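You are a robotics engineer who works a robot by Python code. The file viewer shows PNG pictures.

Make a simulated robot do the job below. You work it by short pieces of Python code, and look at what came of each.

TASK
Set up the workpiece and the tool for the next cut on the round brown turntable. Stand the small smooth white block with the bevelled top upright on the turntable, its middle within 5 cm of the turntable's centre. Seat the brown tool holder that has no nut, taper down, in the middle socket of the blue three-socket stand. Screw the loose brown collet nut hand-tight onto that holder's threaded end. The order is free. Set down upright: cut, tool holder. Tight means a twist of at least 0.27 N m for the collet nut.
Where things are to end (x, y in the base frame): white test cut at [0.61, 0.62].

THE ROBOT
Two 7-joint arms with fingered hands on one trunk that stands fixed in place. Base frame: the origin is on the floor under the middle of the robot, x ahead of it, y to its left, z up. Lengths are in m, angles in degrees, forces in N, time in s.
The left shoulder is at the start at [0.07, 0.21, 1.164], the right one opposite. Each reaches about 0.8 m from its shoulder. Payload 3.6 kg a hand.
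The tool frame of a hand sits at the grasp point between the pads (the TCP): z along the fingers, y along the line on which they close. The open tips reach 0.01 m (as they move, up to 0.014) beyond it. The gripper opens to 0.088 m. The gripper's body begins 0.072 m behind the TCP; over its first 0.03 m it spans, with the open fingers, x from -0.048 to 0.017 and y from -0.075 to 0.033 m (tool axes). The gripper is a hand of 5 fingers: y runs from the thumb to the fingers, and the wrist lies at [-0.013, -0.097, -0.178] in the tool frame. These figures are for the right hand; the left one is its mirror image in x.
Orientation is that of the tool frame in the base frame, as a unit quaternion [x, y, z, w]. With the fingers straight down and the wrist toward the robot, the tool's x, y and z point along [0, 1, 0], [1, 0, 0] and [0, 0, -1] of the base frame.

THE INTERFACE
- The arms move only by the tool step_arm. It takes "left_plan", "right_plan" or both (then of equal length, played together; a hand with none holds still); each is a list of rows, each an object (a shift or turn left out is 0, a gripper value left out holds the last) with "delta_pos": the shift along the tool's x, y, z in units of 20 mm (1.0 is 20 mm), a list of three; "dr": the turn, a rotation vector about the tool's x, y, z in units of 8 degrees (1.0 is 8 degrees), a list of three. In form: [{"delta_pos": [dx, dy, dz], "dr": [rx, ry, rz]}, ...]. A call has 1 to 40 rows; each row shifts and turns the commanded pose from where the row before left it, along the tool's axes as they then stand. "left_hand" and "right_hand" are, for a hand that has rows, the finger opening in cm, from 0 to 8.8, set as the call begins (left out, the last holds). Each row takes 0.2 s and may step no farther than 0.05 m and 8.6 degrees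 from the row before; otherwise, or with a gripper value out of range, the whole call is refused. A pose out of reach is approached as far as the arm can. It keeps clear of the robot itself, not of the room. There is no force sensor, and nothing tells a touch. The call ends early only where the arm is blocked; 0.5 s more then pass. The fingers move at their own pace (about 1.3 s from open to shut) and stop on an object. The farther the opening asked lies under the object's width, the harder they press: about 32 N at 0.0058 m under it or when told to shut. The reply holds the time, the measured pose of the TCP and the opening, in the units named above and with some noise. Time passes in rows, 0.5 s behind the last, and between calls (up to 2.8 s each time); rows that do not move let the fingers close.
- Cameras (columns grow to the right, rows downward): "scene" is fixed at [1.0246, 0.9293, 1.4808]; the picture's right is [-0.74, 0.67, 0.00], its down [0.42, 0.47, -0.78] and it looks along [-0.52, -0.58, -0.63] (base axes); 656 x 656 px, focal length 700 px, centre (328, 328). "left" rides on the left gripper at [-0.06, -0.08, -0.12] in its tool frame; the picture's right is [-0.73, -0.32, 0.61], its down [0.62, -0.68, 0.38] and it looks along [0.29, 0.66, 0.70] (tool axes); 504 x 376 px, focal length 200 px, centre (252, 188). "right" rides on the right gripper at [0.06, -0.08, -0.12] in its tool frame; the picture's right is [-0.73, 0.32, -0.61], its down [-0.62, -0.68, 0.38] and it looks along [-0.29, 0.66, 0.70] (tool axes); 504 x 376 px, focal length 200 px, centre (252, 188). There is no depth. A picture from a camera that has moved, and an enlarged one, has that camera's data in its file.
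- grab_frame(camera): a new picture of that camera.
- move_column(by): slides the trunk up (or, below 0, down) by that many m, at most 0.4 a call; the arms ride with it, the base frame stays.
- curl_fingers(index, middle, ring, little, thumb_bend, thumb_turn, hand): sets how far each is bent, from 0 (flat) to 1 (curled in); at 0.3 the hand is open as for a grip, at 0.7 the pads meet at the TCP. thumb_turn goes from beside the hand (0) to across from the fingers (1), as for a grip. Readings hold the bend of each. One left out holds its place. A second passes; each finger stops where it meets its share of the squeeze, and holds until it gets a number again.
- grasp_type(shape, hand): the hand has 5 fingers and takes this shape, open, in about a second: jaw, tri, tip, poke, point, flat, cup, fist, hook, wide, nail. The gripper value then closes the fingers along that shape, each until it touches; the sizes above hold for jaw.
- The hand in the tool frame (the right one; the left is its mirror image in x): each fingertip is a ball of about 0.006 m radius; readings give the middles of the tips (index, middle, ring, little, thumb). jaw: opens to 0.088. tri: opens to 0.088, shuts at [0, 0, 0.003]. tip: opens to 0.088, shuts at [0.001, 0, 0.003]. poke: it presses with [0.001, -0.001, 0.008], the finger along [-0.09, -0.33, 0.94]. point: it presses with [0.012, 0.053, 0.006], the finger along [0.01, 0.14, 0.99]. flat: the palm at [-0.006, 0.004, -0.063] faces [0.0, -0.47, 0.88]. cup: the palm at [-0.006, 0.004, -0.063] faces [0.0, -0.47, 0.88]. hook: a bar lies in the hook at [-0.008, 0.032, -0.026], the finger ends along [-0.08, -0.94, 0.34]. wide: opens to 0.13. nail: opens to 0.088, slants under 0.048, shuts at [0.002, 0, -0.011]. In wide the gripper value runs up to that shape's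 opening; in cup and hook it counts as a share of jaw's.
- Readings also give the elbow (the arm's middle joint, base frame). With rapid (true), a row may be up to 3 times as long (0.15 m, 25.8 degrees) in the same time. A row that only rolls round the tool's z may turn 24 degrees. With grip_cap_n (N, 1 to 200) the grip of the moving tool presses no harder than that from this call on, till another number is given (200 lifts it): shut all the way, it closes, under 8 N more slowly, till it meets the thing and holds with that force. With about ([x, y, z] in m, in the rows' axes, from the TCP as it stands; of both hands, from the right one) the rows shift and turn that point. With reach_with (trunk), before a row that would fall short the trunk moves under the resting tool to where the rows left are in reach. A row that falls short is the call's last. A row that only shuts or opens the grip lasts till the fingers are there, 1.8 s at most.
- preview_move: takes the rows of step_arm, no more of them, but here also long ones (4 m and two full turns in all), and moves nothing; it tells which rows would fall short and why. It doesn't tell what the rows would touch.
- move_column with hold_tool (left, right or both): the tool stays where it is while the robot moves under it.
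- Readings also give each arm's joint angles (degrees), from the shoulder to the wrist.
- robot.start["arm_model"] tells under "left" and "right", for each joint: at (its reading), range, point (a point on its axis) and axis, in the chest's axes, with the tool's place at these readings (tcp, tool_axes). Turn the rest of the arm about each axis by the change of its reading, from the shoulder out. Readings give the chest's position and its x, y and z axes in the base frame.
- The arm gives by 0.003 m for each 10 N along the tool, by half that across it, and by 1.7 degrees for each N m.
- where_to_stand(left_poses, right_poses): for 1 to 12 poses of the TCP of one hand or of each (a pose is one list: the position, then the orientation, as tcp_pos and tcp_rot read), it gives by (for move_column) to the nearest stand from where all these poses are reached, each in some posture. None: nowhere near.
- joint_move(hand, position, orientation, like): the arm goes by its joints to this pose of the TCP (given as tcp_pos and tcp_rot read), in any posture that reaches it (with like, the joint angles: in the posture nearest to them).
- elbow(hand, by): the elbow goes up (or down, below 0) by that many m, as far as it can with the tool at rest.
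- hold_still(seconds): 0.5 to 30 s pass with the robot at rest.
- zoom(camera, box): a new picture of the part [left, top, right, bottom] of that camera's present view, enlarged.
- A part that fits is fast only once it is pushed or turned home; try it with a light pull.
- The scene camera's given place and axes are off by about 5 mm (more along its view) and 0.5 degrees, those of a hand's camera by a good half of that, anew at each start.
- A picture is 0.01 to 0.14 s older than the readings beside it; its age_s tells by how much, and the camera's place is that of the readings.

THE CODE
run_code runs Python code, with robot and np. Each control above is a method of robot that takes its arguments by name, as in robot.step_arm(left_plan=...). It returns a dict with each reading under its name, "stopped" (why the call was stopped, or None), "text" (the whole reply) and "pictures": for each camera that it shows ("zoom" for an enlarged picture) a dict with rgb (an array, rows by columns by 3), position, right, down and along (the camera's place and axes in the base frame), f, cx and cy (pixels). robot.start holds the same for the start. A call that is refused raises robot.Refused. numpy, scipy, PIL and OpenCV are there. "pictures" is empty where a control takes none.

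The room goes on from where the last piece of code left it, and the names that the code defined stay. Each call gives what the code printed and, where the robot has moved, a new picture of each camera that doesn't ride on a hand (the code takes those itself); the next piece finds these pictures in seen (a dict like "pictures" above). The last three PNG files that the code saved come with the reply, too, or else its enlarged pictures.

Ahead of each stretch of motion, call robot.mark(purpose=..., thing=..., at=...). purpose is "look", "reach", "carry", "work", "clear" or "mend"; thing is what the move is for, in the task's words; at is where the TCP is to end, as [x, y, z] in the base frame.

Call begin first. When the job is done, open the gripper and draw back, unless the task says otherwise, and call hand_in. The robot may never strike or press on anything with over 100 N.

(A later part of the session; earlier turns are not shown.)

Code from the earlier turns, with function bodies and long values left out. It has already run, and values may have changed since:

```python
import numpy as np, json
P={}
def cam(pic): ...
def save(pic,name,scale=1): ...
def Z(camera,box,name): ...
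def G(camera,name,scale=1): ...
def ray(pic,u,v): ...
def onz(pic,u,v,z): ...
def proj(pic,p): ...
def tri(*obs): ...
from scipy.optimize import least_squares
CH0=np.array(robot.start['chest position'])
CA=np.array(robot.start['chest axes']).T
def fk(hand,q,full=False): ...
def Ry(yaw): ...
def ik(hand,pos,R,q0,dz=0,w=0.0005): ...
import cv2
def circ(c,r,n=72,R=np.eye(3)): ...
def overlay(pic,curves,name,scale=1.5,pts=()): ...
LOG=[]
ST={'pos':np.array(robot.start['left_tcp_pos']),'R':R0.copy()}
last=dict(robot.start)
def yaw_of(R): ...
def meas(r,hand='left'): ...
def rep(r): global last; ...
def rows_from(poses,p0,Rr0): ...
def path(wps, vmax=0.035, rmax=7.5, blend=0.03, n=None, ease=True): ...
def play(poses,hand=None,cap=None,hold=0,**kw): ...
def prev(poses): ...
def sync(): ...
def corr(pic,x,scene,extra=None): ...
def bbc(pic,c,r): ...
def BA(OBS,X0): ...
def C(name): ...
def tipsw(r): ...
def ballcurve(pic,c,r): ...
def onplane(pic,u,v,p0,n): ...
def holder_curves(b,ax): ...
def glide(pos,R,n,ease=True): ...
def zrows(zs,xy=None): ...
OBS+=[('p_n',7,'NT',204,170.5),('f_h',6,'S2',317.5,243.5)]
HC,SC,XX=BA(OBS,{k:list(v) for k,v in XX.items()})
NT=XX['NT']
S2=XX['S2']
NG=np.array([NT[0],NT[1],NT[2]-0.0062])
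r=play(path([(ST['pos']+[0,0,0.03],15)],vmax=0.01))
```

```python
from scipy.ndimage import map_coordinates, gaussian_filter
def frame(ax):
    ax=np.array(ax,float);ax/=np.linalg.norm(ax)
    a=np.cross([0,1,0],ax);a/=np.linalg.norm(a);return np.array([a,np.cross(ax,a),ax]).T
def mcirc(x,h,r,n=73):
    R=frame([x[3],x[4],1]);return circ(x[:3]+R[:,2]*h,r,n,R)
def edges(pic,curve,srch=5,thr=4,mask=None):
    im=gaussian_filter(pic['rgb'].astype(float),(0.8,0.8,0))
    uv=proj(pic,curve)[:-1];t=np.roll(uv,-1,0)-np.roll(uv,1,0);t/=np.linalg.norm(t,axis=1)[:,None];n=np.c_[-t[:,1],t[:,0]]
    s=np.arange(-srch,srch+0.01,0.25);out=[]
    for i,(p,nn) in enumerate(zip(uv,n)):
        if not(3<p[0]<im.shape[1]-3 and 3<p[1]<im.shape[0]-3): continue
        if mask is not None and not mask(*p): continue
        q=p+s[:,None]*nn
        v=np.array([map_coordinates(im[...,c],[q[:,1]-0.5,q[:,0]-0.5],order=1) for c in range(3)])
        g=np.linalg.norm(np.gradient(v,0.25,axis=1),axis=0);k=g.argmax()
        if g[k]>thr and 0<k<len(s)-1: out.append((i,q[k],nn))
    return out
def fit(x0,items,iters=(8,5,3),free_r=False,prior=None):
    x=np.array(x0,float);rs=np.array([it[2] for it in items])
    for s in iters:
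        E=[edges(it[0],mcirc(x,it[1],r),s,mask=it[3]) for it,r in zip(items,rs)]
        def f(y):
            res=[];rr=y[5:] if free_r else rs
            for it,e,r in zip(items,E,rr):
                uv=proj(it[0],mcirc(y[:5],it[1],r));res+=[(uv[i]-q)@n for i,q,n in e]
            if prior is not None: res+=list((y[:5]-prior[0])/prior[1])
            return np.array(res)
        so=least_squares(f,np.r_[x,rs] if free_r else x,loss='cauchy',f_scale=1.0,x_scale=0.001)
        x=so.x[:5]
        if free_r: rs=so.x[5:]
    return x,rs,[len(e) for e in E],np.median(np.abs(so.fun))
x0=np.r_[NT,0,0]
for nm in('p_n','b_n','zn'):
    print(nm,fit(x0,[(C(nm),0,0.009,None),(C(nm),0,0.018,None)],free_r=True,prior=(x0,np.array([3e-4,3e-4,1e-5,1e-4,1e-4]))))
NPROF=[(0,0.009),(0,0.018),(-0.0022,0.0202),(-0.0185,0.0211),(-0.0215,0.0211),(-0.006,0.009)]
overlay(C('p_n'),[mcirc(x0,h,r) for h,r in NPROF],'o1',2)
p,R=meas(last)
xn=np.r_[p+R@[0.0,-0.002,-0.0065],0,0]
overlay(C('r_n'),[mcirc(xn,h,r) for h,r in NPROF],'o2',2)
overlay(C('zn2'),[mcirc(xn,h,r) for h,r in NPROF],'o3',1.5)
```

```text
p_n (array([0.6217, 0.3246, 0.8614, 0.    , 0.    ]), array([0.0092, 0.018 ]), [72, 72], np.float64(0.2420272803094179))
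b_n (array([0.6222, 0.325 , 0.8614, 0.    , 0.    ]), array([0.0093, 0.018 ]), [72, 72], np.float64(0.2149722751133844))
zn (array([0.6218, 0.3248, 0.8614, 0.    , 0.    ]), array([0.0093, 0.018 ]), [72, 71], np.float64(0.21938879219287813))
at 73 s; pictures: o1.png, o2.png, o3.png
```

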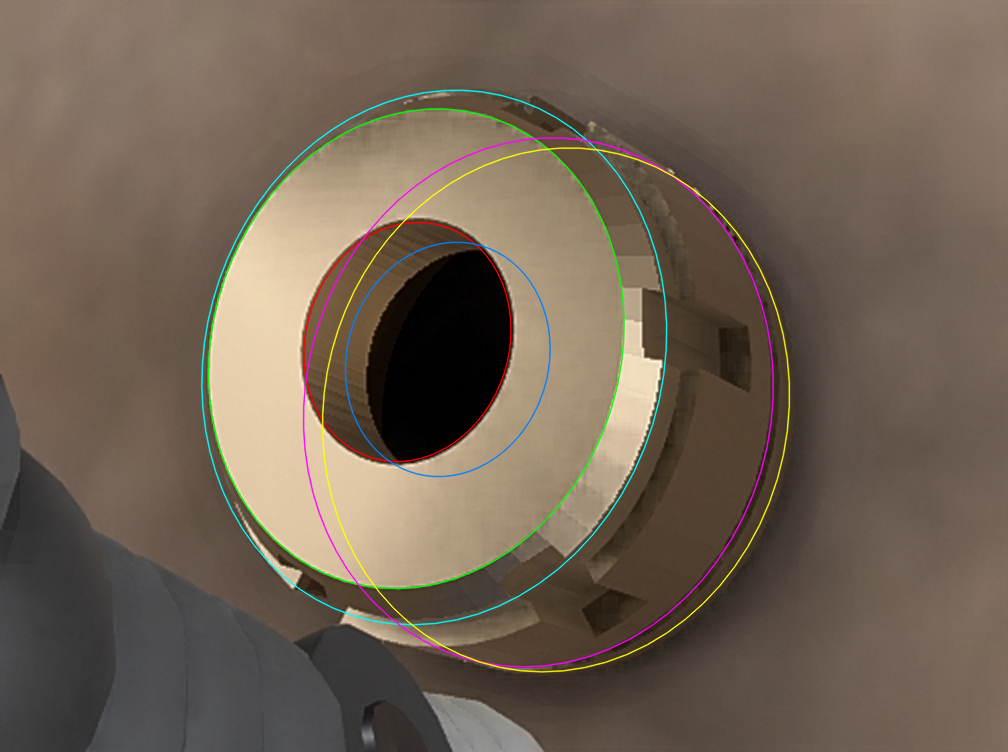

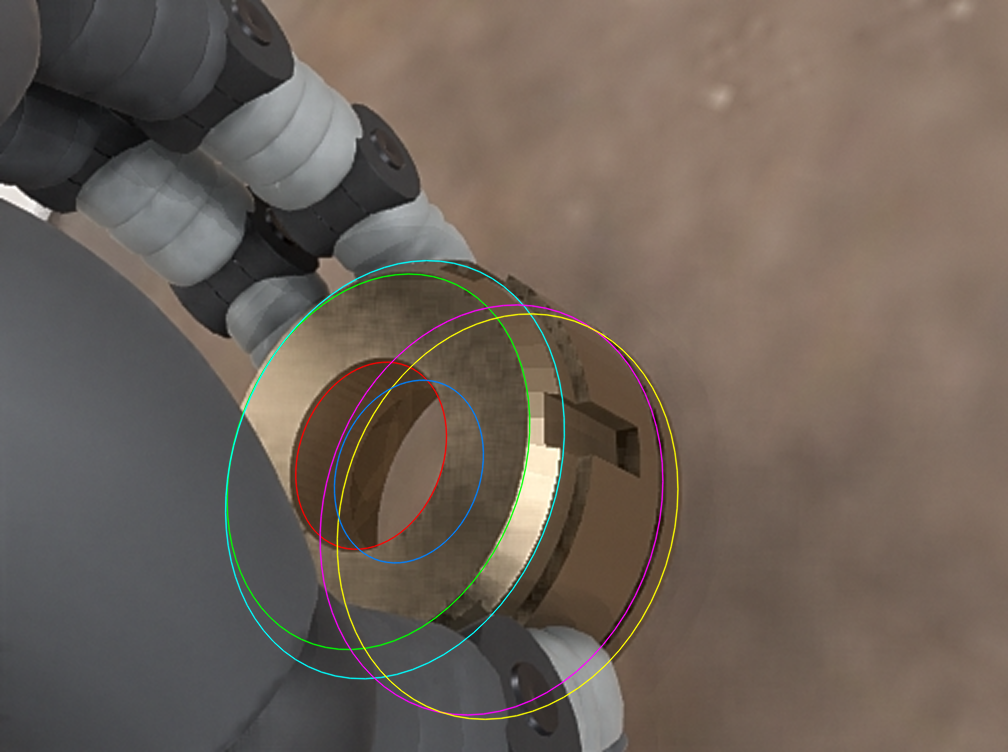

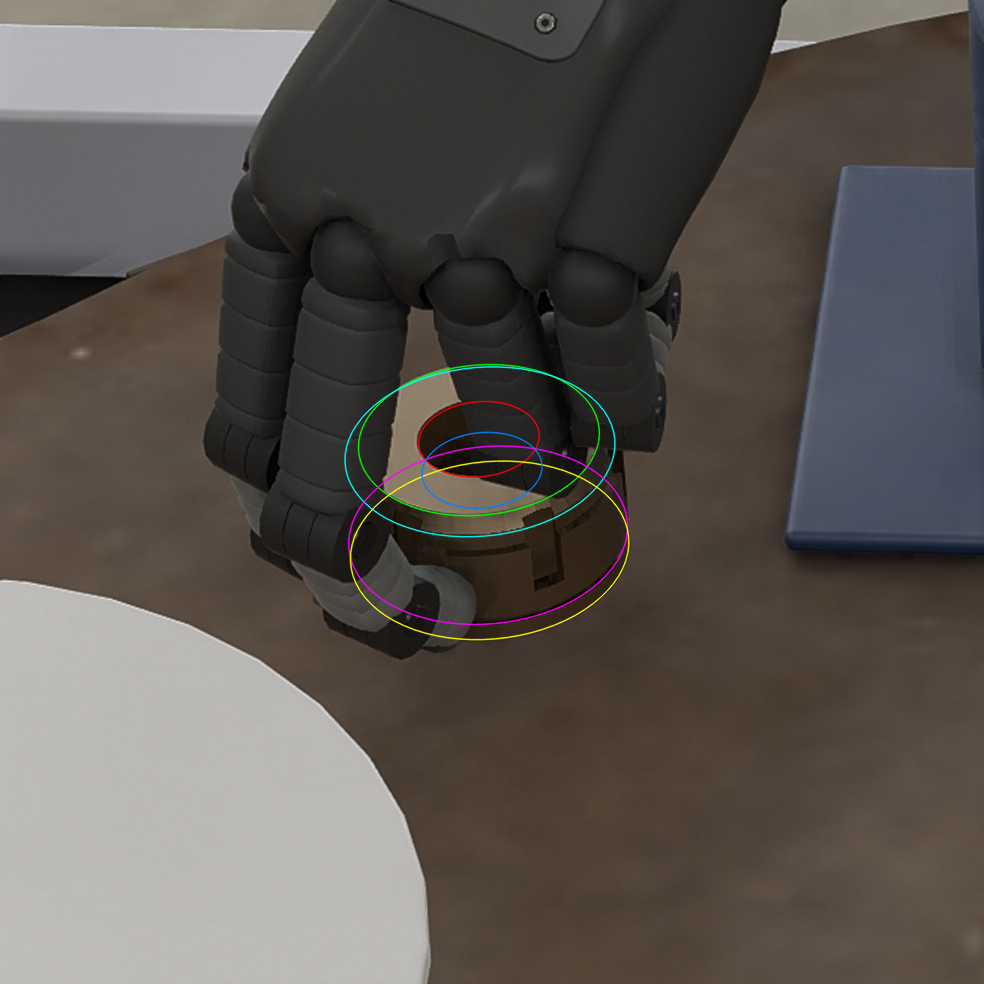

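```python
for dz in (0.06,0.10,0.14,0.18):
    for y0 in (45,60,75):
        poses=[(np.array([0.52,0.37,1.0-dz]),Ry(25)),(np.array([0.41,0.41,1.0-dz]),Ry(y0-10)),(np.array([0.41,0.41,0.975-dz]),Ry(y0))]
        ys=list(range(y0-15,-166,-15))
        poses+=[(np.array([0.41,0.41,0.975-dz]),Ry(y)) for y in ys]
        r=robot.preview_move(left_plan=rows_from(poses,ST['pos'],ST['R']))
        print(dz,y0,[ (i+4,y) for i,y in enumerate(ys) if y<=-75][:1],r['text'].split('left fingertips')[0][:400].replace('\n',' | '))
```

```text
0.06 45 [(11, -75)] left hand would fall short: row 14, 15, 16, 17 (row 14: joint 3, 6 at its end (1 is at the shoulder); short by 0.002 m and 4.0 degrees; another posture of the arm reaches the last pose; with reach_with the robot looks for a place from which the rows are in reach) | 
0.06 60 [(12, -75)] left hand would fall short: row 2, 3, 15, 16, 17, 18 (row 2: joint 3, 6 at its end (1 is at the shoulder); short by 0.016 m and 3.0 degrees; another posture of the arm reaches the last pose; with reach_with the robot looks for a place from which the rows are in reach) | 
0.06 75 [(13, -75)] left hand would fall short: row 2, 3, 4, 5, 16, 17, 18, 19 (row 2: joint 3, 6 at its end (1 is at the shoulder); short by 0.033 m and 12.0 degrees; another posture of the arm reaches the last pose; with reach_with the robot looks for a place from which the rows are in reach) | 
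0.1 45 [(11, -75)] every row is in reach | 
0.1 60 [(12, -75)] left hand would fall short: row 16, 17, 18 (row 16: joint 3, 6 at its end (1 is at the shoulder); short by 0.002 m and 6.0 degrees; another posture of the arm reaches the last pose; with reach_with the robot looks for a place from which the rows are in reach) | 
0.1 75 [(13, -75)] left hand would fall short: row 2, 3, 4, 17, 18, 19 (row 2: joint 3, 6 at its end (1 is at the shoulder); short by 0.016 m and 6.0 degrees; another posture of the arm reaches the last pose; with reach_with the robot looks for a place from which the rows are in reach) | 
0.14 45 [(11, -75)] left hand would fall short: row 16, 17 (row 16: joint 3, 6 at its end (1 is at the shoulder); short by 0.002 m and 4.0 degrees; another posture of the arm reaches the last pose; with reach_with the robot looks for a place from which the rows are in reach) | 
0.14 60 [(12, -75)] left hand would fall short: row 17, 18 (row 17: joint 3, 6 at its end (1 is at the shoulder); short by 0.002 m and 4.0 degrees; another posture of the arm reaches the last pose; with reach_with the robot looks for a place from which the rows are in reach) | 
0.14 75 [(13, -75)] left hand would fall short: row 18, 19 (row 18: joint 3, 6 at its end (1 is at the shoulder); short by 0.002 m and 4.0 degrees; another posture of the arm reaches the last pose; with reach_with the robot looks for a place from which the rows are in reach) | 
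0.18 45 [(11, -75)] every row is in reach | 
0.18 60 [(12, -75)] every row is in reach | 
0.18 75 [(13, -75)] every row is in reach |
at 73 s; pictures: scene
```

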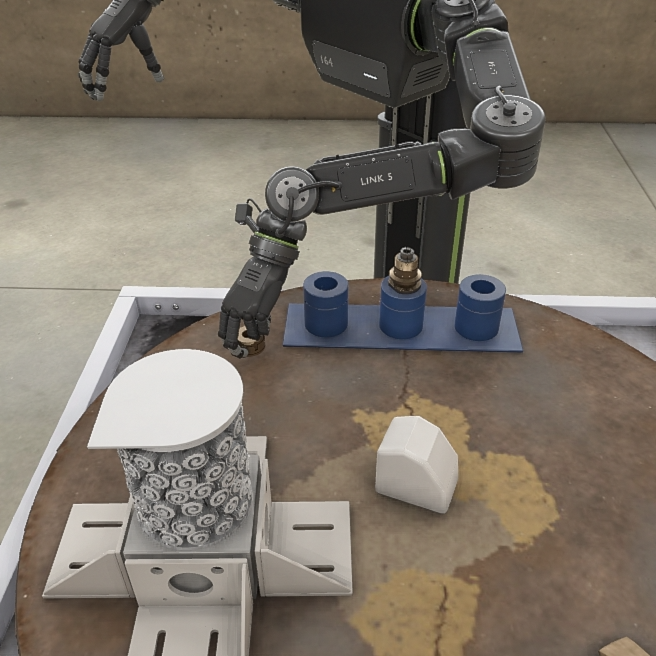

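```python
r=robot.move_column(by=0.125);ST['pos']=ST['pos']+[0,0,0.125];rep(r)
NOFF=np.array([0.0003,-0.0015,-0.0065])
HT2=np.array([0.4095,0.4099,0.9727])
Y0=55
tp=HT2-Ry(Y0)@NOFF;tp[2]=0.995
pp=path([([tp[0]+0.003,tp[1],1.012],Y0),(tp,Y0)],vmax=0.024,blend=0.012)
prev(pp)
r=play(pp,hold=2);print(r['left_fingertips']);print([l for l in r['text'].split('\n') if 'allow' in l])
Z('left',[215,170,341,265],'s_n')
Z('scene',[352,195,462,305],'zn3')
```

```text
t 74.8 stop None pos [0.6206 0.3236 1.0101] err mm [-2.1 -0.7  0.5] yaw 14.79 roterr [ 0.14  0.18 -0.21] w 0.0323
   q [71.3, 54.4, -80.6, 87.7, 48.4, -60.8, 57.6] chest [0.0043, 0.0014, 1.2861] bend [0.56, 0.57, 1.0, 1.0, 0.55, 1.0]
every row is in reach
left fingertips at the last pose, as now bent (base frame): [[0.427, 0.424, 0.992], [0.415, 0.431, 0.992], [0.389, 0.419, 1.05], [0.381, 0.425, 1.054], [0.394, 0.389, 0.992]]
t 78.2 stop None pos [0.409  0.4108 0.9963] err mm [-1.6 -0.2  1.3] yaw 54.83 roterr [-0.12  0.4  -0.17] w 0.0321
   q [103.7, 83.0, -128.4, 127.0, 39.1, -80.0, 111.0] chest [0.0034, 0.0014, 1.2894] bend [0.56, 0.57, 1.0, 1.0, 0.55, 1.0]
[[-0.0073, 0.0211, 0.0031], [0.0076, 0.0202, 0.0026], [0.0209, -0.0035, -0.0542], [0.0314, -0.0038, -0.0586], [-0.0002, -0.0257, 0.0033]]
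["left joints allow a turn about the tool's z of: [180.0, 0.0]"]
at 78 s; pictures: scene, s_n.png, zn3.png
```

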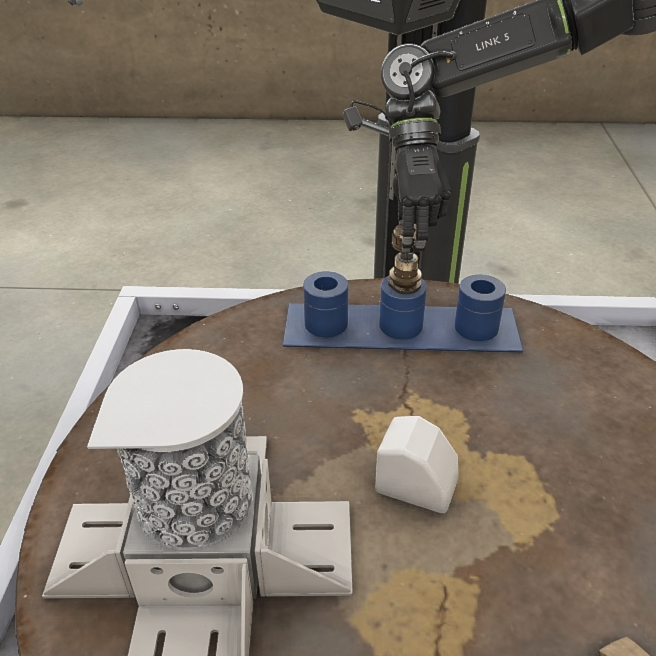

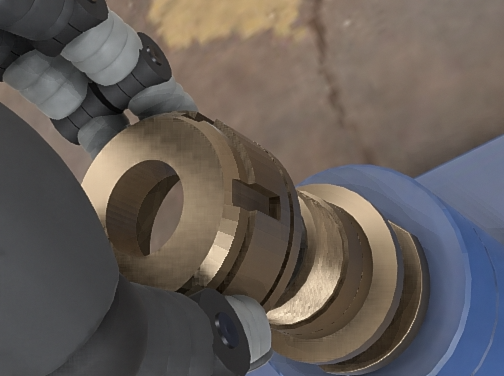

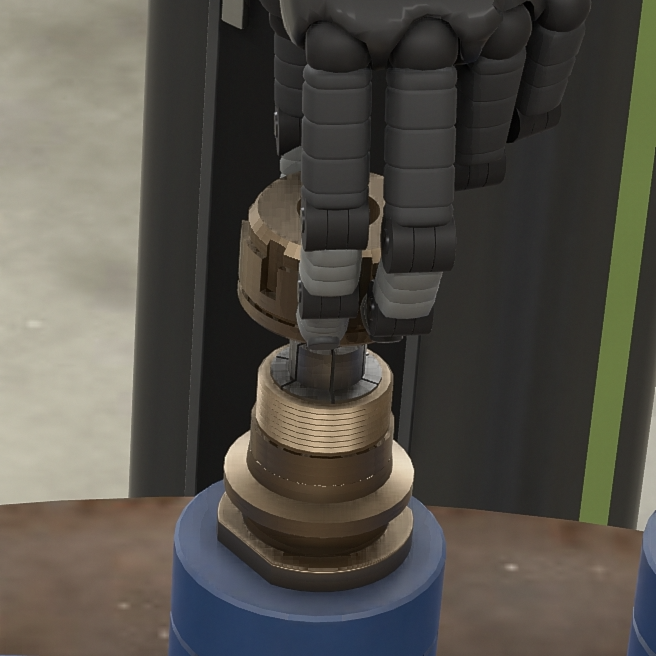

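```python
p,R=meas(last)
xn=np.r_[p+R@NOFF,0,0]
NP=[(0,0.0093),(0,0.018),(-0.0185,0.0211),(-0.0215,0.0211)]
HP=[(-0.0215,0.016),(-0.0368,0.0218),(-0.0506,0.0228),(-0.0108,0.0125)]
xh=np.r_[HT2,0,0]
cur=[mcirc(xn,h,r) for h,r in NP]+[mcirc(xh,h,r) for h,r in HP]+[circ(S2,0.0315)]
overlay(C('s_n'),cur,'o1',2);overlay(C('zn3'),cur,'o2',1.5)
overlay(C('zh24'),[mcirc(xh,h,r) for h,r in HP+[(0,0.0086)]]+[circ(S2,0.0315)],'o3',1.5)
print(xn)
```

```text
[0.4079 0.4098 1.0028 0.     0.    ]
at 78 s; pictures: o1.png, o2.png, o3.png
```

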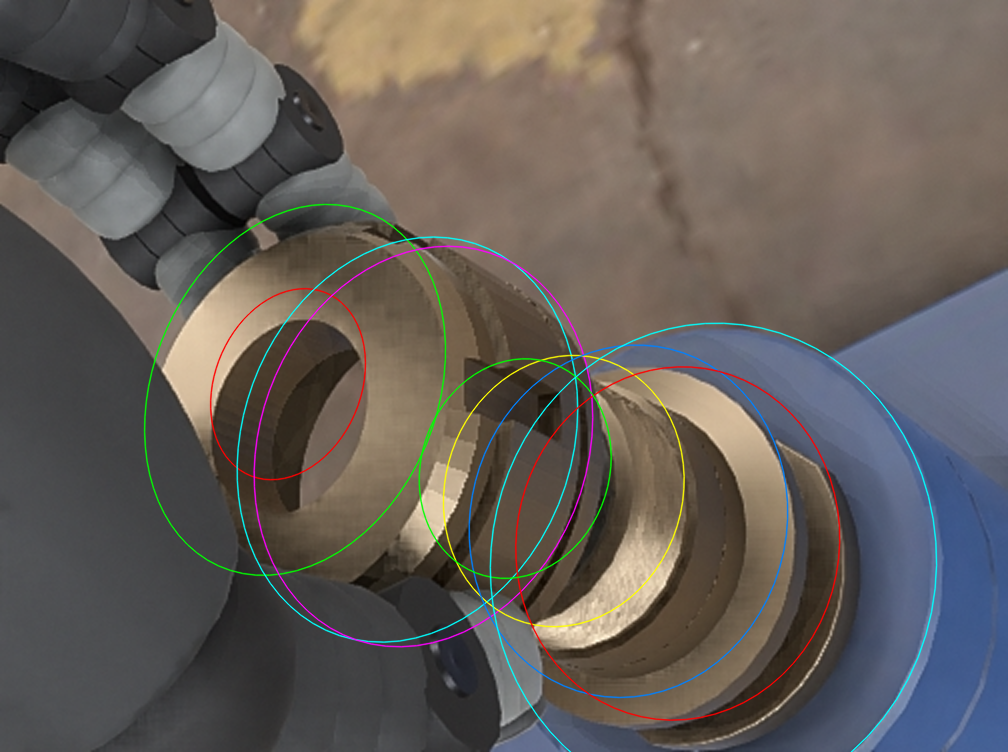

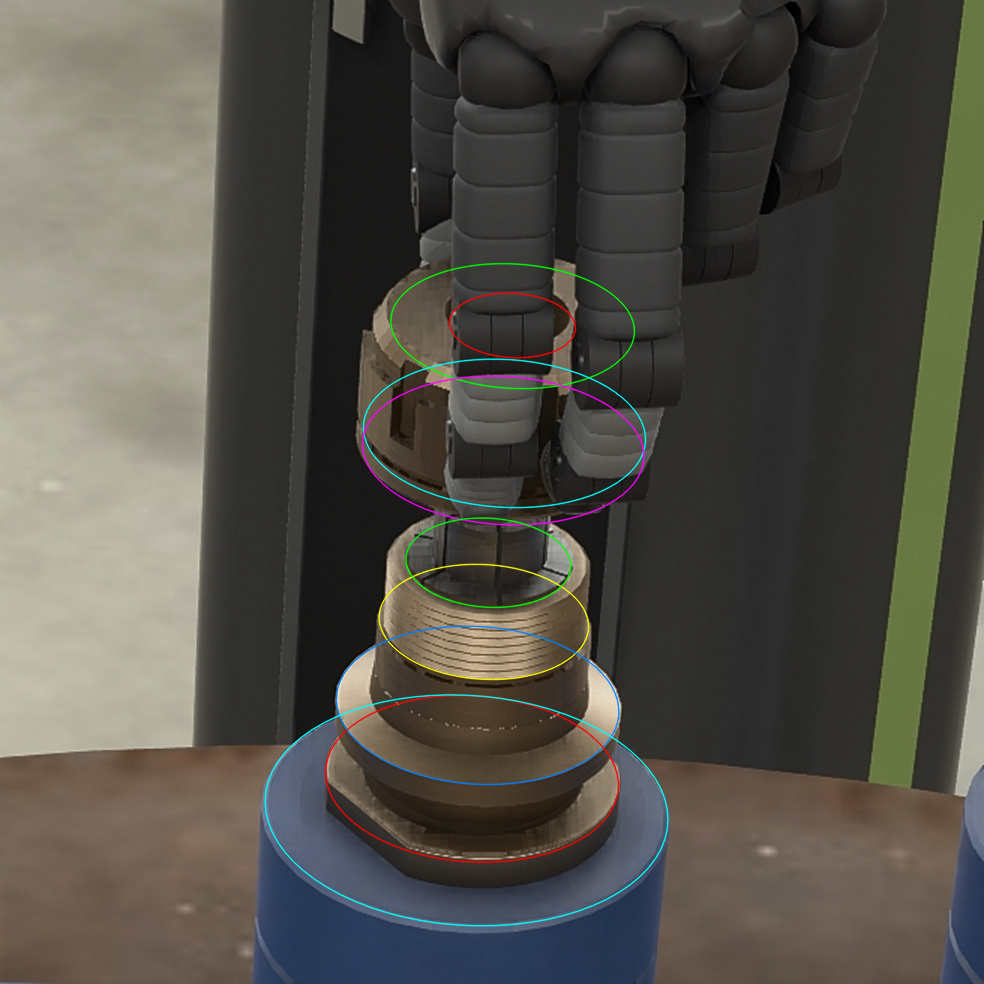

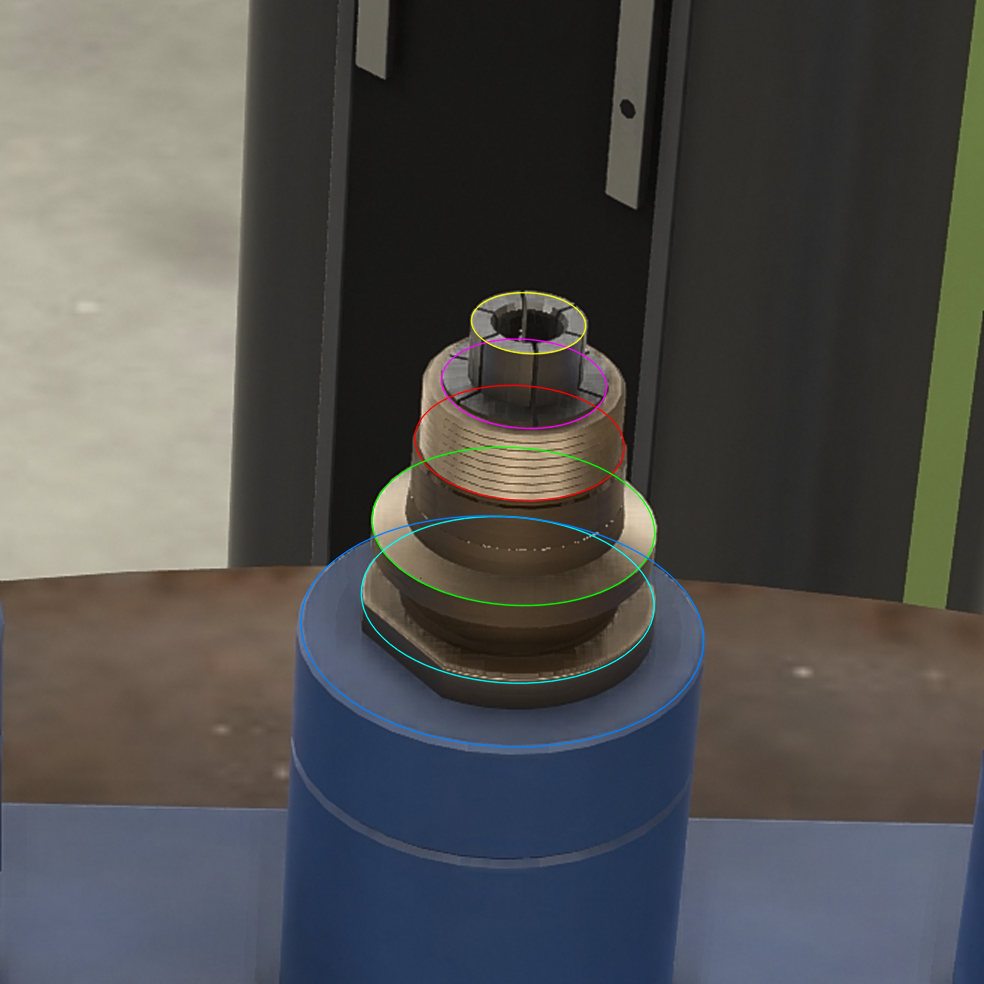

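```python
def camtool(pic,r):
    p,R=meas(r);return R.T@(pic['position']-p),R.T@pic['along'],R.T@pic['right'],pic['f'],pic['cx'],pic['cy']
print(camtool(P['r_n'],LOG[-3]))
print(camtool(P['s_n'],last))
Z('left',[215,170,341,265],'s_n2')
print(camtool(P['s_n2'],last))
rr=robot.grab_frame(camera='left');print({k:v for k,v in rr.items() if k!='pictures'})
print(last['text'])
```

```text
(array([-0.06  , -0.0794, -0.1204]), array([0.2913, 0.6584, 0.6941]), array([-0.7264, -0.3199,  0.6083]), 792.3, 188.7, 91.0)
(array([-0.0583, -0.0814, -0.1199]), array([0.2903, 0.6571, 0.6955]), array([-0.7276, -0.3205,  0.6065]), 792.3, 149.1, 71.2)
(array([-0.0583, -0.0814, -0.1199]), array([0.2903, 0.6571, 0.6955]), array([-0.7276, -0.3205,  0.6065]), 792.3, 149.1, 71.2)
{'stopped': None, 'text': 'taken', 'taken': ''}
t: 78.2
left_tcp_pos: [0.409, 0.4108, 0.9963]
left_tcp_rot: [0.302, 0.953, -0.002, -0.003]
left_grip_width: 0.0321
left_shape: tri
left_bend: [0.56, 0.57, 1.0, 1.0, 0.55, 1.0]
left_fingertips: [[-0.0073, 0.0211, 0.0031], [0.0076, 0.0202, 0.0026], [0.0209, -0.0035, -0.0542], [0.0314, -0.0038, -0.0586], [-0.0002, -0.0257, 0.0033]]
left_joint angles: [103.7, 83.0, -128.4, 127.0, 39.1, -80.0, 111.0]
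left_elbow: [0.1352, 0.5107, 1.2888]
right_tcp_pos: [0.5683, 0.0047, 1.2582]
right_tcp_rot: [0.707, 0.707, -0.001, 0.0]
right_grip_width: 0.0876
right_shape: jaw
right_bend: [0.3, 0.3, 0.3, 0.3, 0.3, 0.97]
right_fingertips: [[0.0049, 0.0491, 0.0015], [-0.0093, 0.0505, 0.0033], [-0.024, 0.0502, 0.0014], [-0.0363, 0.0483, -0.0162], [-0.0003, -0.0494, 0.0008]]
right_joint angles: [115.9, 17.4, -97.2, 88.4, -100.5, 79.3, -107.3]
right_elbow: [0.3452, -0.2725, 1.4173]
left joints allow a turn about the tool's z of: [180.0, 0.0]
trunk travel left (down, up): [-0.825, 0.115]
chest position: [0.0034, 0.0014, 1.2894]
chest axes: [[1.0, 0.0001, -0.0027], [-0.0001, 1.0, -0.0014], [0.0027, 0.0014, 1.0]]
at 78 s; pictures: s_n2.png
```

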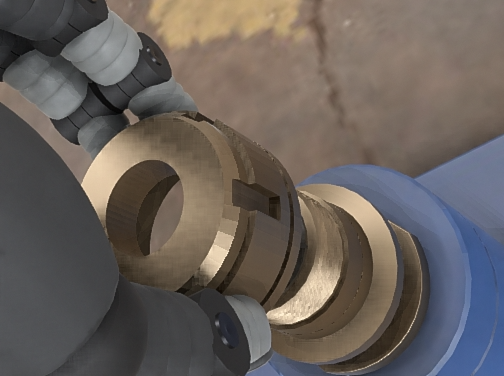

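```python
ALL=[robot.start]+LOG
for n,pic in P.items():
    if pic['position'][2]>1.45 or n=='r0': continue
    best=min(ALL,key=lambda r:np.linalg.norm(camtool(pic,r)[0]-[-0.06,-0.08,-0.12]))
    c=camtool(pic,best);print(n,best['t'],np.round(c[0]*1000,1),np.round(c[1],4),np.round(c[2],4),pic.get('age_s'))
for r in ALL:
    pf,Rf=fk('left',r['left_joint angles']);loc=CA.T@(pf-CH0)
    pf=np.array(r['chest position'])+np.array(r['chest axes']).T@loc
    print(r['t'],np.round((meas(r)[0]-pf)*1000,1))
```

```text
l0 0.9 [ -60.   -79.6 -120.2] [0.2909 0.6584 0.6943] [-0.7262 -0.3203  0.6081] 0.103
lz1 0.9 [ -60.   -79.6 -120.2] [0.2909 0.6584 0.6943] [-0.7262 -0.3203  0.6081] 0.103
lz2 0.9 [ -60.   -79.6 -120.2] [0.2909 0.6584 0.6943] [-0.7262 -0.3203  0.6081] 0.103
lzb 0.9 [ -60.   -79.6 -120.2] [0.2909 0.6584 0.6943] [-0.7262 -0.3203  0.6081] 0.103
lzn 0.9 [ -60.   -79.6 -120.2] [0.2909 0.6584 0.6943] [-0.7262 -0.3203  0.6081] 0.103
lzh 0.9 [ -60.   -79.6 -120.2] [0.2909 0.6584 0.6943] [-0.7262 -0.3203  0.6081] 0.103
lzs3 0.9 [ -60.   -79.6 -120.2] [0.2909 0.6584 0.6943] [-0.7262 -0.3203  0.6081] 0.103
lzs2 0.9 [ -60.   -79.6 -120.2] [0.2909 0.6584 0.6943] [-0.7262 -0.3203  0.6081] 0.103
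l1 4.2 [ -59.5  -78.6 -121.3] [0.2887 0.6575 0.6958] [-0.7281 -0.3211  0.6056] 0.129
a_h 4.2 [ -59.5  -78.6 -121.3] [0.2887 0.6575 0.6958] [-0.7281 -0.3211  0.6056] 0.129
a_n 4.2 [ -59.5  -78.6 -121.3] [0.2887 0.6575 0.6958] [-0.7281 -0.3211  0.6056] 0.129
a_s2 4.2 [ -59.5  -78.6 -121.3] [0.2887 0.6575 0.6958] [-0.7281 -0.3211  0.6056] 0.129
l2 6.0 [ -59.5  -79.9 -119.1] [0.2909 0.6571 0.6955] [-0.7268 -0.321   0.6073] 0.114
lzb3 6.0 [ -59.5  -79.9 -119.1] [0.2909 0.6571 0.6955] [-0.7268 -0.321   0.6073] 0.114
l3 13.1 [ -58.8  -79.5 -118.5] [0.2893 0.6562 0.6968] [-0.7275 -0.3223  0.6057] 0.13
l4 19.8 [ -59.4  -79.5 -119.9] [0.2907 0.6554 0.6971] [-0.7271 -0.3223  0.6062] 0.128
l5 26.1 [ -59.4  -79.6 -120. ] [0.2905 0.6576 0.6952] [-0.7262 -0.3214  0.6076] 0.123
b_h 26.1 [ -59.4  -79.6 -120. ] [0.2905 0.6576 0.6952] [-0.7262 -0.3214  0.6076] 0.123
b_n 26.1 [ -59.4  -79.6 -120. ] [0.2905 0.6576 0.6952] [-0.7262 -0.3214  0.6076] 0.123
b_f 26.1 [ -59.4  -79.6 -120. ] [0.2905 0.6576 0.6952] [-0.7262 -0.3214  0.6076] 0.123
lt5 26.1 [ -59.4  -79.6 -120. ] [0.2905 0.6576 0.6952] [-0.7262 -0.3214  0.6076] 0.123
c_h 27.8 [ -59.8  -79.4 -119.1] [0.2887 0.6581 0.6954] [-0.7259 -0.3232  0.6071] 0.105
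d_h 31.2 [ -61.2  -78.1 -119.7] [0.2913 0.6568 0.6955] [-0.7262 -0.3214  0.6076] 0.122
e_h 31.2 [ -60.7  -79.9 -119.1] [0.2894 0.6581 0.6952] [-0.7266 -0.322   0.607 ] 0.121
f_h 34.7 [ -58.5  -78.5 -120.2] [0.2898 0.6572 0.6957] [-0.7272 -0.3215  0.6065] 0.103
l6 34.7 [ -58.5  -78.5 -120.2] [0.2898 0.6572 0.6957] [-0.7272 -0.3215  0.6065] 0.103
g_h 38.2 [ -59.   -79.8 -120.1] [0.2901 0.6562 0.6966] [-0.7272 -0.3221  0.6062] 0.102
h_h0 39.1 [ -60.5  -80.3 -121.2] [0.2904 0.6626 0.6904] [-0.7269 -0.3166  0.6094] 0.118
h_h 43.4 [ -61.3  -79.8 -119.6] [0.2918 0.6569 0.6953] [-0.7262 -0.3208  0.608 ] 0.118
i_h 45.6 [ -61.3  -79.7 -119.7] [0.2921 0.6566 0.6954] [-0.7262 -0.3208  0.608 ] 0.127
j_h 45.6 [ -61.3  -79.8 -119.7] [0.2919 0.6566 0.6955] [-0.7264 -0.3208  0.6078] 0.104
k_h 49.8 [ -59.6  -78.2 -118.4] [0.2922 0.6556 0.6963] [-0.726  -0.3218  0.6077] 0.119
m_h 52.4 [ -60.6  -78.5 -119.2] [0.2885 0.6585 0.6952] [-0.7266 -0.3224  0.6069] 0.132
n_h 54.3 [ -60.3  -79.8 -119.4] [0.291  0.6574 0.695 ] [-0.7272 -0.3201  0.6073] 0.131
o_h 56.3 [ -61.2  -81.7 -120.4] [0.2898 0.6588 0.6943] [-0.7244 -0.3232  0.6089] 0.114
l7 67.5 [ -60.9  -79.6 -120.9] [0.2895 0.6579 0.6952] [-0.7258 -0.3226  0.6076] 0.121
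p_n 67.5 [ -60.9  -79.6 -120.9] [0.2895 0.6579 0.6952] [-0.7258 -0.3226  0.6076] 0.121
q_n 70.7 [ -61.8  -79.1 -121. ] [0.2913 0.6576 0.6948] [-0.7245 -0.3226  0.6091] 0.11
r_n0 70.7 [ -61.8  -78.7 -120.8] [0.2904 0.6572 0.6955] [-0.7261 -0.322   0.6075] 0.11
r_n 72.6 [ -60.   -79.4 -120.4] [0.2913 0.6584 0.6941] [-0.7264 -0.3199  0.6083] 0.126
s_n 78.2 [ -58.3  -81.4 -119.9] [0.2903 0.6571 0.6955] [-0.7276 -0.3205  0.6065] 0.131
s_n2 78.2 [ -58.3  -81.4 -119.9] [0.2903 0.6571 0.6955] [-0.7276 -0.3205  0.6065] 0.131
0.0 [ 2.6  2.7 -2.6]
0.9 [ 3.   2.3 -2.7]
4.2 [ 1.7  0.9 -2.2]
6.0 [ 1.9 -0.2 -0.9]
9.6 [ 1.7 -0.1 -0.7]
13.1 [ 1.   0.3 -0.4]
15.5 [ 0.8  0.1 -0.8]
19.8 [ 0.9  0.5 -2.1]
20.9 [ 0.8  0.7 -2.3]
22.7 [ 0.4  2.3 -2.4]
26.1 [ 2.3  1.7 -2.5]
27.8 [0.6 2.4 0. ]
29.0 [ 0.9  1.1 -2.3]
31.2 [ 1.6  1.3 -1.4]
34.7 [ 1.5  0.  -0.1]
38.2 [ 3.1  0.2 -2.1]
39.1 [ 2.8  0.1 -2.8]
41.9 [ 1.6  1.7 -1.2]
43.4 [ 3.4  2.3 -1.1]
43.9 [ 3.3  2.5 -1.5]
45.1 [ 3.3  2.4 -1.5]
45.6 [ 3.3  2.4 -1.6]
49.8 [ 1.1  0.4 -0.6]
52.4 [ 1.5  1.5 -0.7]
54.3 [ 1.7  1.2 -0.2]
55.1 [0.6 1.1 0.3]
56.3 [ 4.8  1.8 -2.2]
61.0 [ 2.  -0.9 -0.3]
62.3 [2.6 1.1 0. ]
63.3 [-0.2  1.  -0.5]
67.5 [ 1.5  2.3 -1.8]
69.2 [ 1.1  2.5 -1.5]
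70.7 [ 0.4  2.2 -1.9]
72.6 [ 1.3  1.4 -1. ]
74.8 [1.1 0.4 0.2]
78.2 [ 2.1  1.8 -2.2]
at 78 s; pictures: none, as the robot has not moved
```

```python
Z('left',[222,185,374,298],'s_w')
pic=C('s_w')
def shifted(pic,d):
    q=dict(pic);q['position']=pic['position']+np.array(d);return q
p,R=meas(last)
d=p+R@np.array([-0.0600,-0.0796,-0.1200])-P['s_w']['position'];print(d)
pic2=shifted(pic,d)
cur=[mcirc(xn,h,r) for h,r in NP]+[mcirc(xh,h,r) for h,r in HP[:3]]+[circ(S2,0.0305),circ(S2-[0,0,0.0012],0.0318)]
overlay(pic2,cur,'o1',2.2)
save(P['s_w'],'o2.png',2.2)
```

```text
[0.0024 0.0005 0.0001]
at 78 s; pictures: s_w.png, o1.png, o2.png
```

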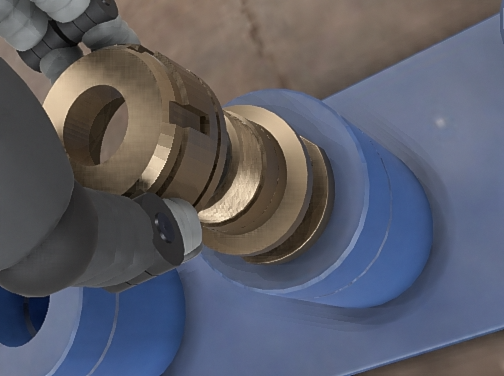

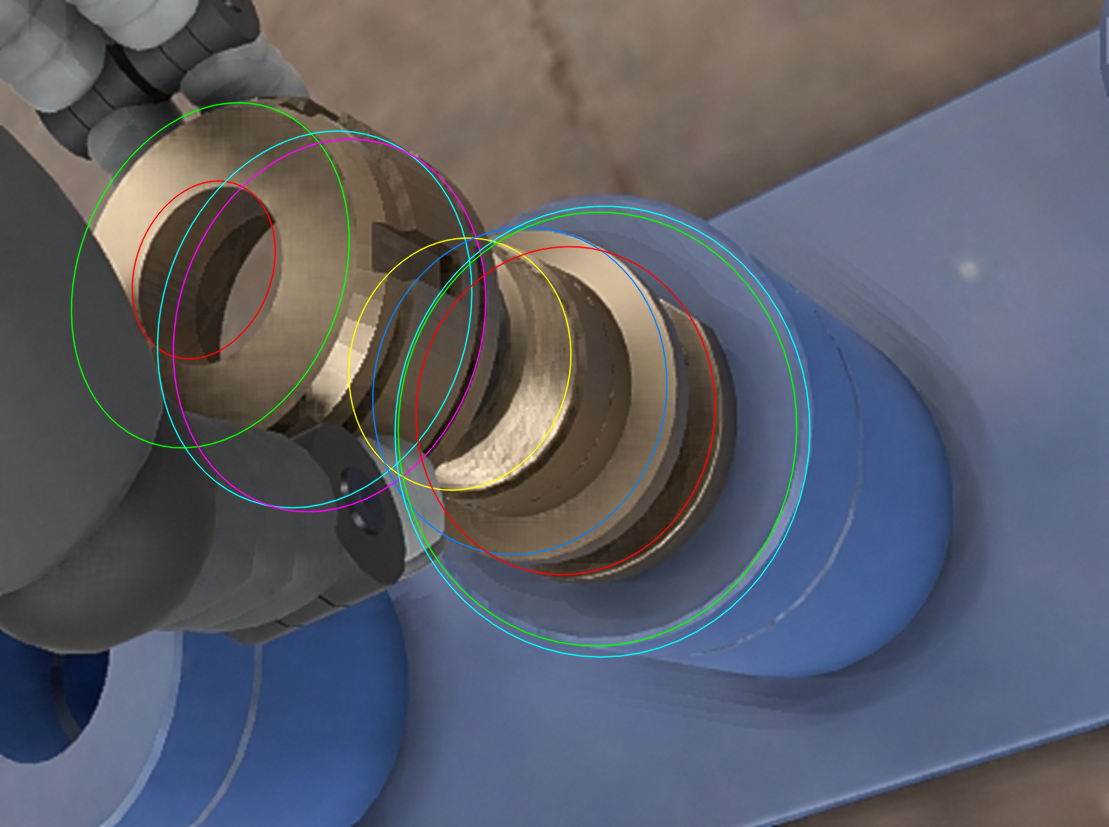

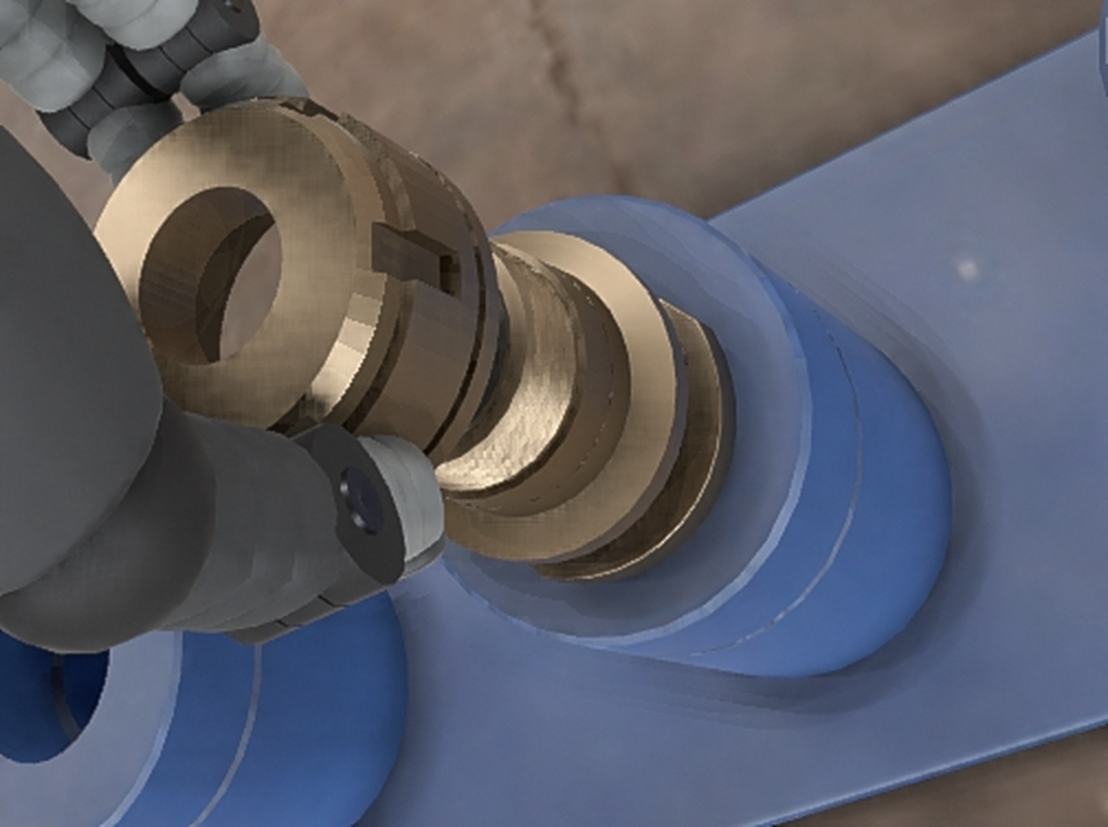

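```python
def poly(pts,scale=1):
    c=(np.array(pts,np.float32)/scale).reshape(-1,1,2);return lambda u,v:cv2.pointPolygonTest(c,(float(u),float(v)),False)>=0
def joint(bodies,items,shifts,iters=(6,4,2.5),tiltsd=None):
    # bodies: name->x(5); items: (picname,body,h,r,mask); shifts: picname->group ; 'fix' body is fixed
    names=[b for b in bodies if b!='S'];groups=sorted(set(g for g,_ in shifts.values()))
    y=np.r_[np.concatenate([bodies[n] for n in names]),np.zeros(3*len(groups))];y0=y.copy()
    base={it[0]:C(it[0]) for it in items}
    def get(y,it):
        pic=base[it[0]]
        if it[0] in shifts:
            g,d0=shifts[it[0]];pic=shifted(pic,d0+y[5*len(names)+3*groups.index(g):][:3])
        x=bodies['S'] if it[1]=='S' else y[5*names.index(it[1]):][:5]
        return pic,mcirc(x,it[2],it[3])
    sd=np.r_[np.concatenate([[0.003]*3+[(tiltsd or {}).get(n,0.05)]*2 for n in names]),[0.0015]*(3*len(groups))]
    for s in iters:
        E=[edges(*get(y,it),s,thr=2,mask=it[4]) for it in items]
        def f(y):
            res=[]
            for it,e in zip(items,E):
                pic,c=get(y,it);uv=proj(pic,c);res+=[(uv[i]-q)@n for i,q,n in e]
            return np.r_[res,(y-y0)/sd]
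        so=least_squares(f,y,loss='soft_l1',f_scale=0.7,x_scale=0.001);y=so.x
    print([len(e) for e in E],np.median(np.abs(so.fun)))
    out={n:y[5*i:][:5] for i,n in enumerate(names)}
    for n in names: print(n,out[n])
    print('shift',y[5*len(names):]*1000)
    def show(pn,fn,sc=2):
        its=[it for it in items if it[0]==pn];overlay(get(y,its[0])[0],[get(y,it)[1] for it in its],fn,sc)
    return out,show,y
S2x=np.r_[S2,0,0]
# socket radii from the clear views
print(fit(S2x,[(C('zs2'),0,0.0168,None),(C('zs2'),0,0.0308,poly([(150,190),(520,190),(520,300),(150,300)]))],iters=(3,2),free_r=True,prior=(S2x,np.array([3e-4,3e-4,1e-5,1e-4,1e-4]))))
print(fit(S2x,[(C('lzs2'),0,0.0168,None),(C('lzs2'),0,0.0308,None)],iters=(3,2),free_r=True,prior=(S2x,np.array([3e-4,3e-4,1e-5,1e-4,1e-4]))))
Hx=np.r_[XX['HT'],0,0]
for nm in ('zh','b_h'):
  print(fit(Hx,[(C(nm),0,0.0086,None),(C(nm),-0.0368,0.0218,poly([(150,250),(500,250),(500,400),(150,400)]) if nm=='zh' else poly([(230,60),(420,60),(420,376),(180,376),(300,250)]))],iters=(4,2),free_r=True,prior=(Hx,np.array([5e-4,5e-4,1e-5,1e-4,1e-4]))))
```

```text
(array([0.4093, 0.409 , 0.9157, 0.    , 0.    ]), array([0.0172, 0.031 ]), [72, 30], np.float64(0.2149426144108532))
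(array([0.409 , 0.4086, 0.9157, 0.    , 0.    ]), array([0.0171, 0.0309]), [72, 60], np.float64(0.16810048877490463))
(array([ 0.6094,  0.4708,  0.9664,  0.    , -0.    ]), array([0.0088, 0.022 ]), [70, 38], np.float64(0.1740372817576408))
(array([0.6096, 0.4711, 0.9664, 0.    , 0.    ]), array([0.0088, 0.0221]), [68, 38], np.float64(0.2636020309204466))
at 78 s; pictures: none, as the robot has not moved
```

```python
items=[('s_w','S',0,0.031,poly([(505,150),(900,150),(900,700),(460,700),(460,540),(700,400)],2.2)),
('s_w','H',-0.0368,0.022,poly([(505,200),(760,200),(760,600),(455,600),(455,500),(600,400)],2.2)),
('s_w','N',0,0.0093,None),
('s_w','N',0,0.018,poly([(100,220),(100,60),(420,60),(420,400),(290,400),(220,250)],2.2)),
('s_w','N',-0.0215,0.0211,poly([(460,215),(560,215),(560,400),(450,455),(470,330)],2.2)),
('zh24','H',0,0.0088,None),('zh24','H',-0.0368,0.022,poly([(220,335),(460,335),(460,430),(220,430)])),
('zn3','N',0,0.018,poly([(230,185),(297,185),(297,270),(230,270)])),
('zn3','N',-0.0215,0.0211,poly([(220,295),(292,310),(292,360),(220,360)])),
('zn3','N',0,0.0093,poly([(372,190),(384,190),(384,235),(372,235)]))]
bod={'S':S2x,'H':np.r_[0.4083,0.4088,0.9718,0,0],'N':np.r_[0.4076,0.4085,1.0025,0,0]}
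out,show,y=joint(bod,items,{'s_w':('a',d+np.array([-0.0012,-0.0003,0]))},tiltsd={'H':0.005})
show('s_w','o1',2.2);show('zn3','o2',1.5);show('zh24','o3',1.2)
```

```text
[43, 40, 70, 38, 13, 71, 42, 17, 8, 10] 0.28000192188969564
H [ 0.4078  0.4087  0.9714  0.0016 -0.0007]
N [ 0.4061  0.4074  1.0026 -0.007   0.0253]
shift [-0.4114  0.5341 -1.7379]
at 78 s; pictures: o1.png, o2.png, o3.png
```

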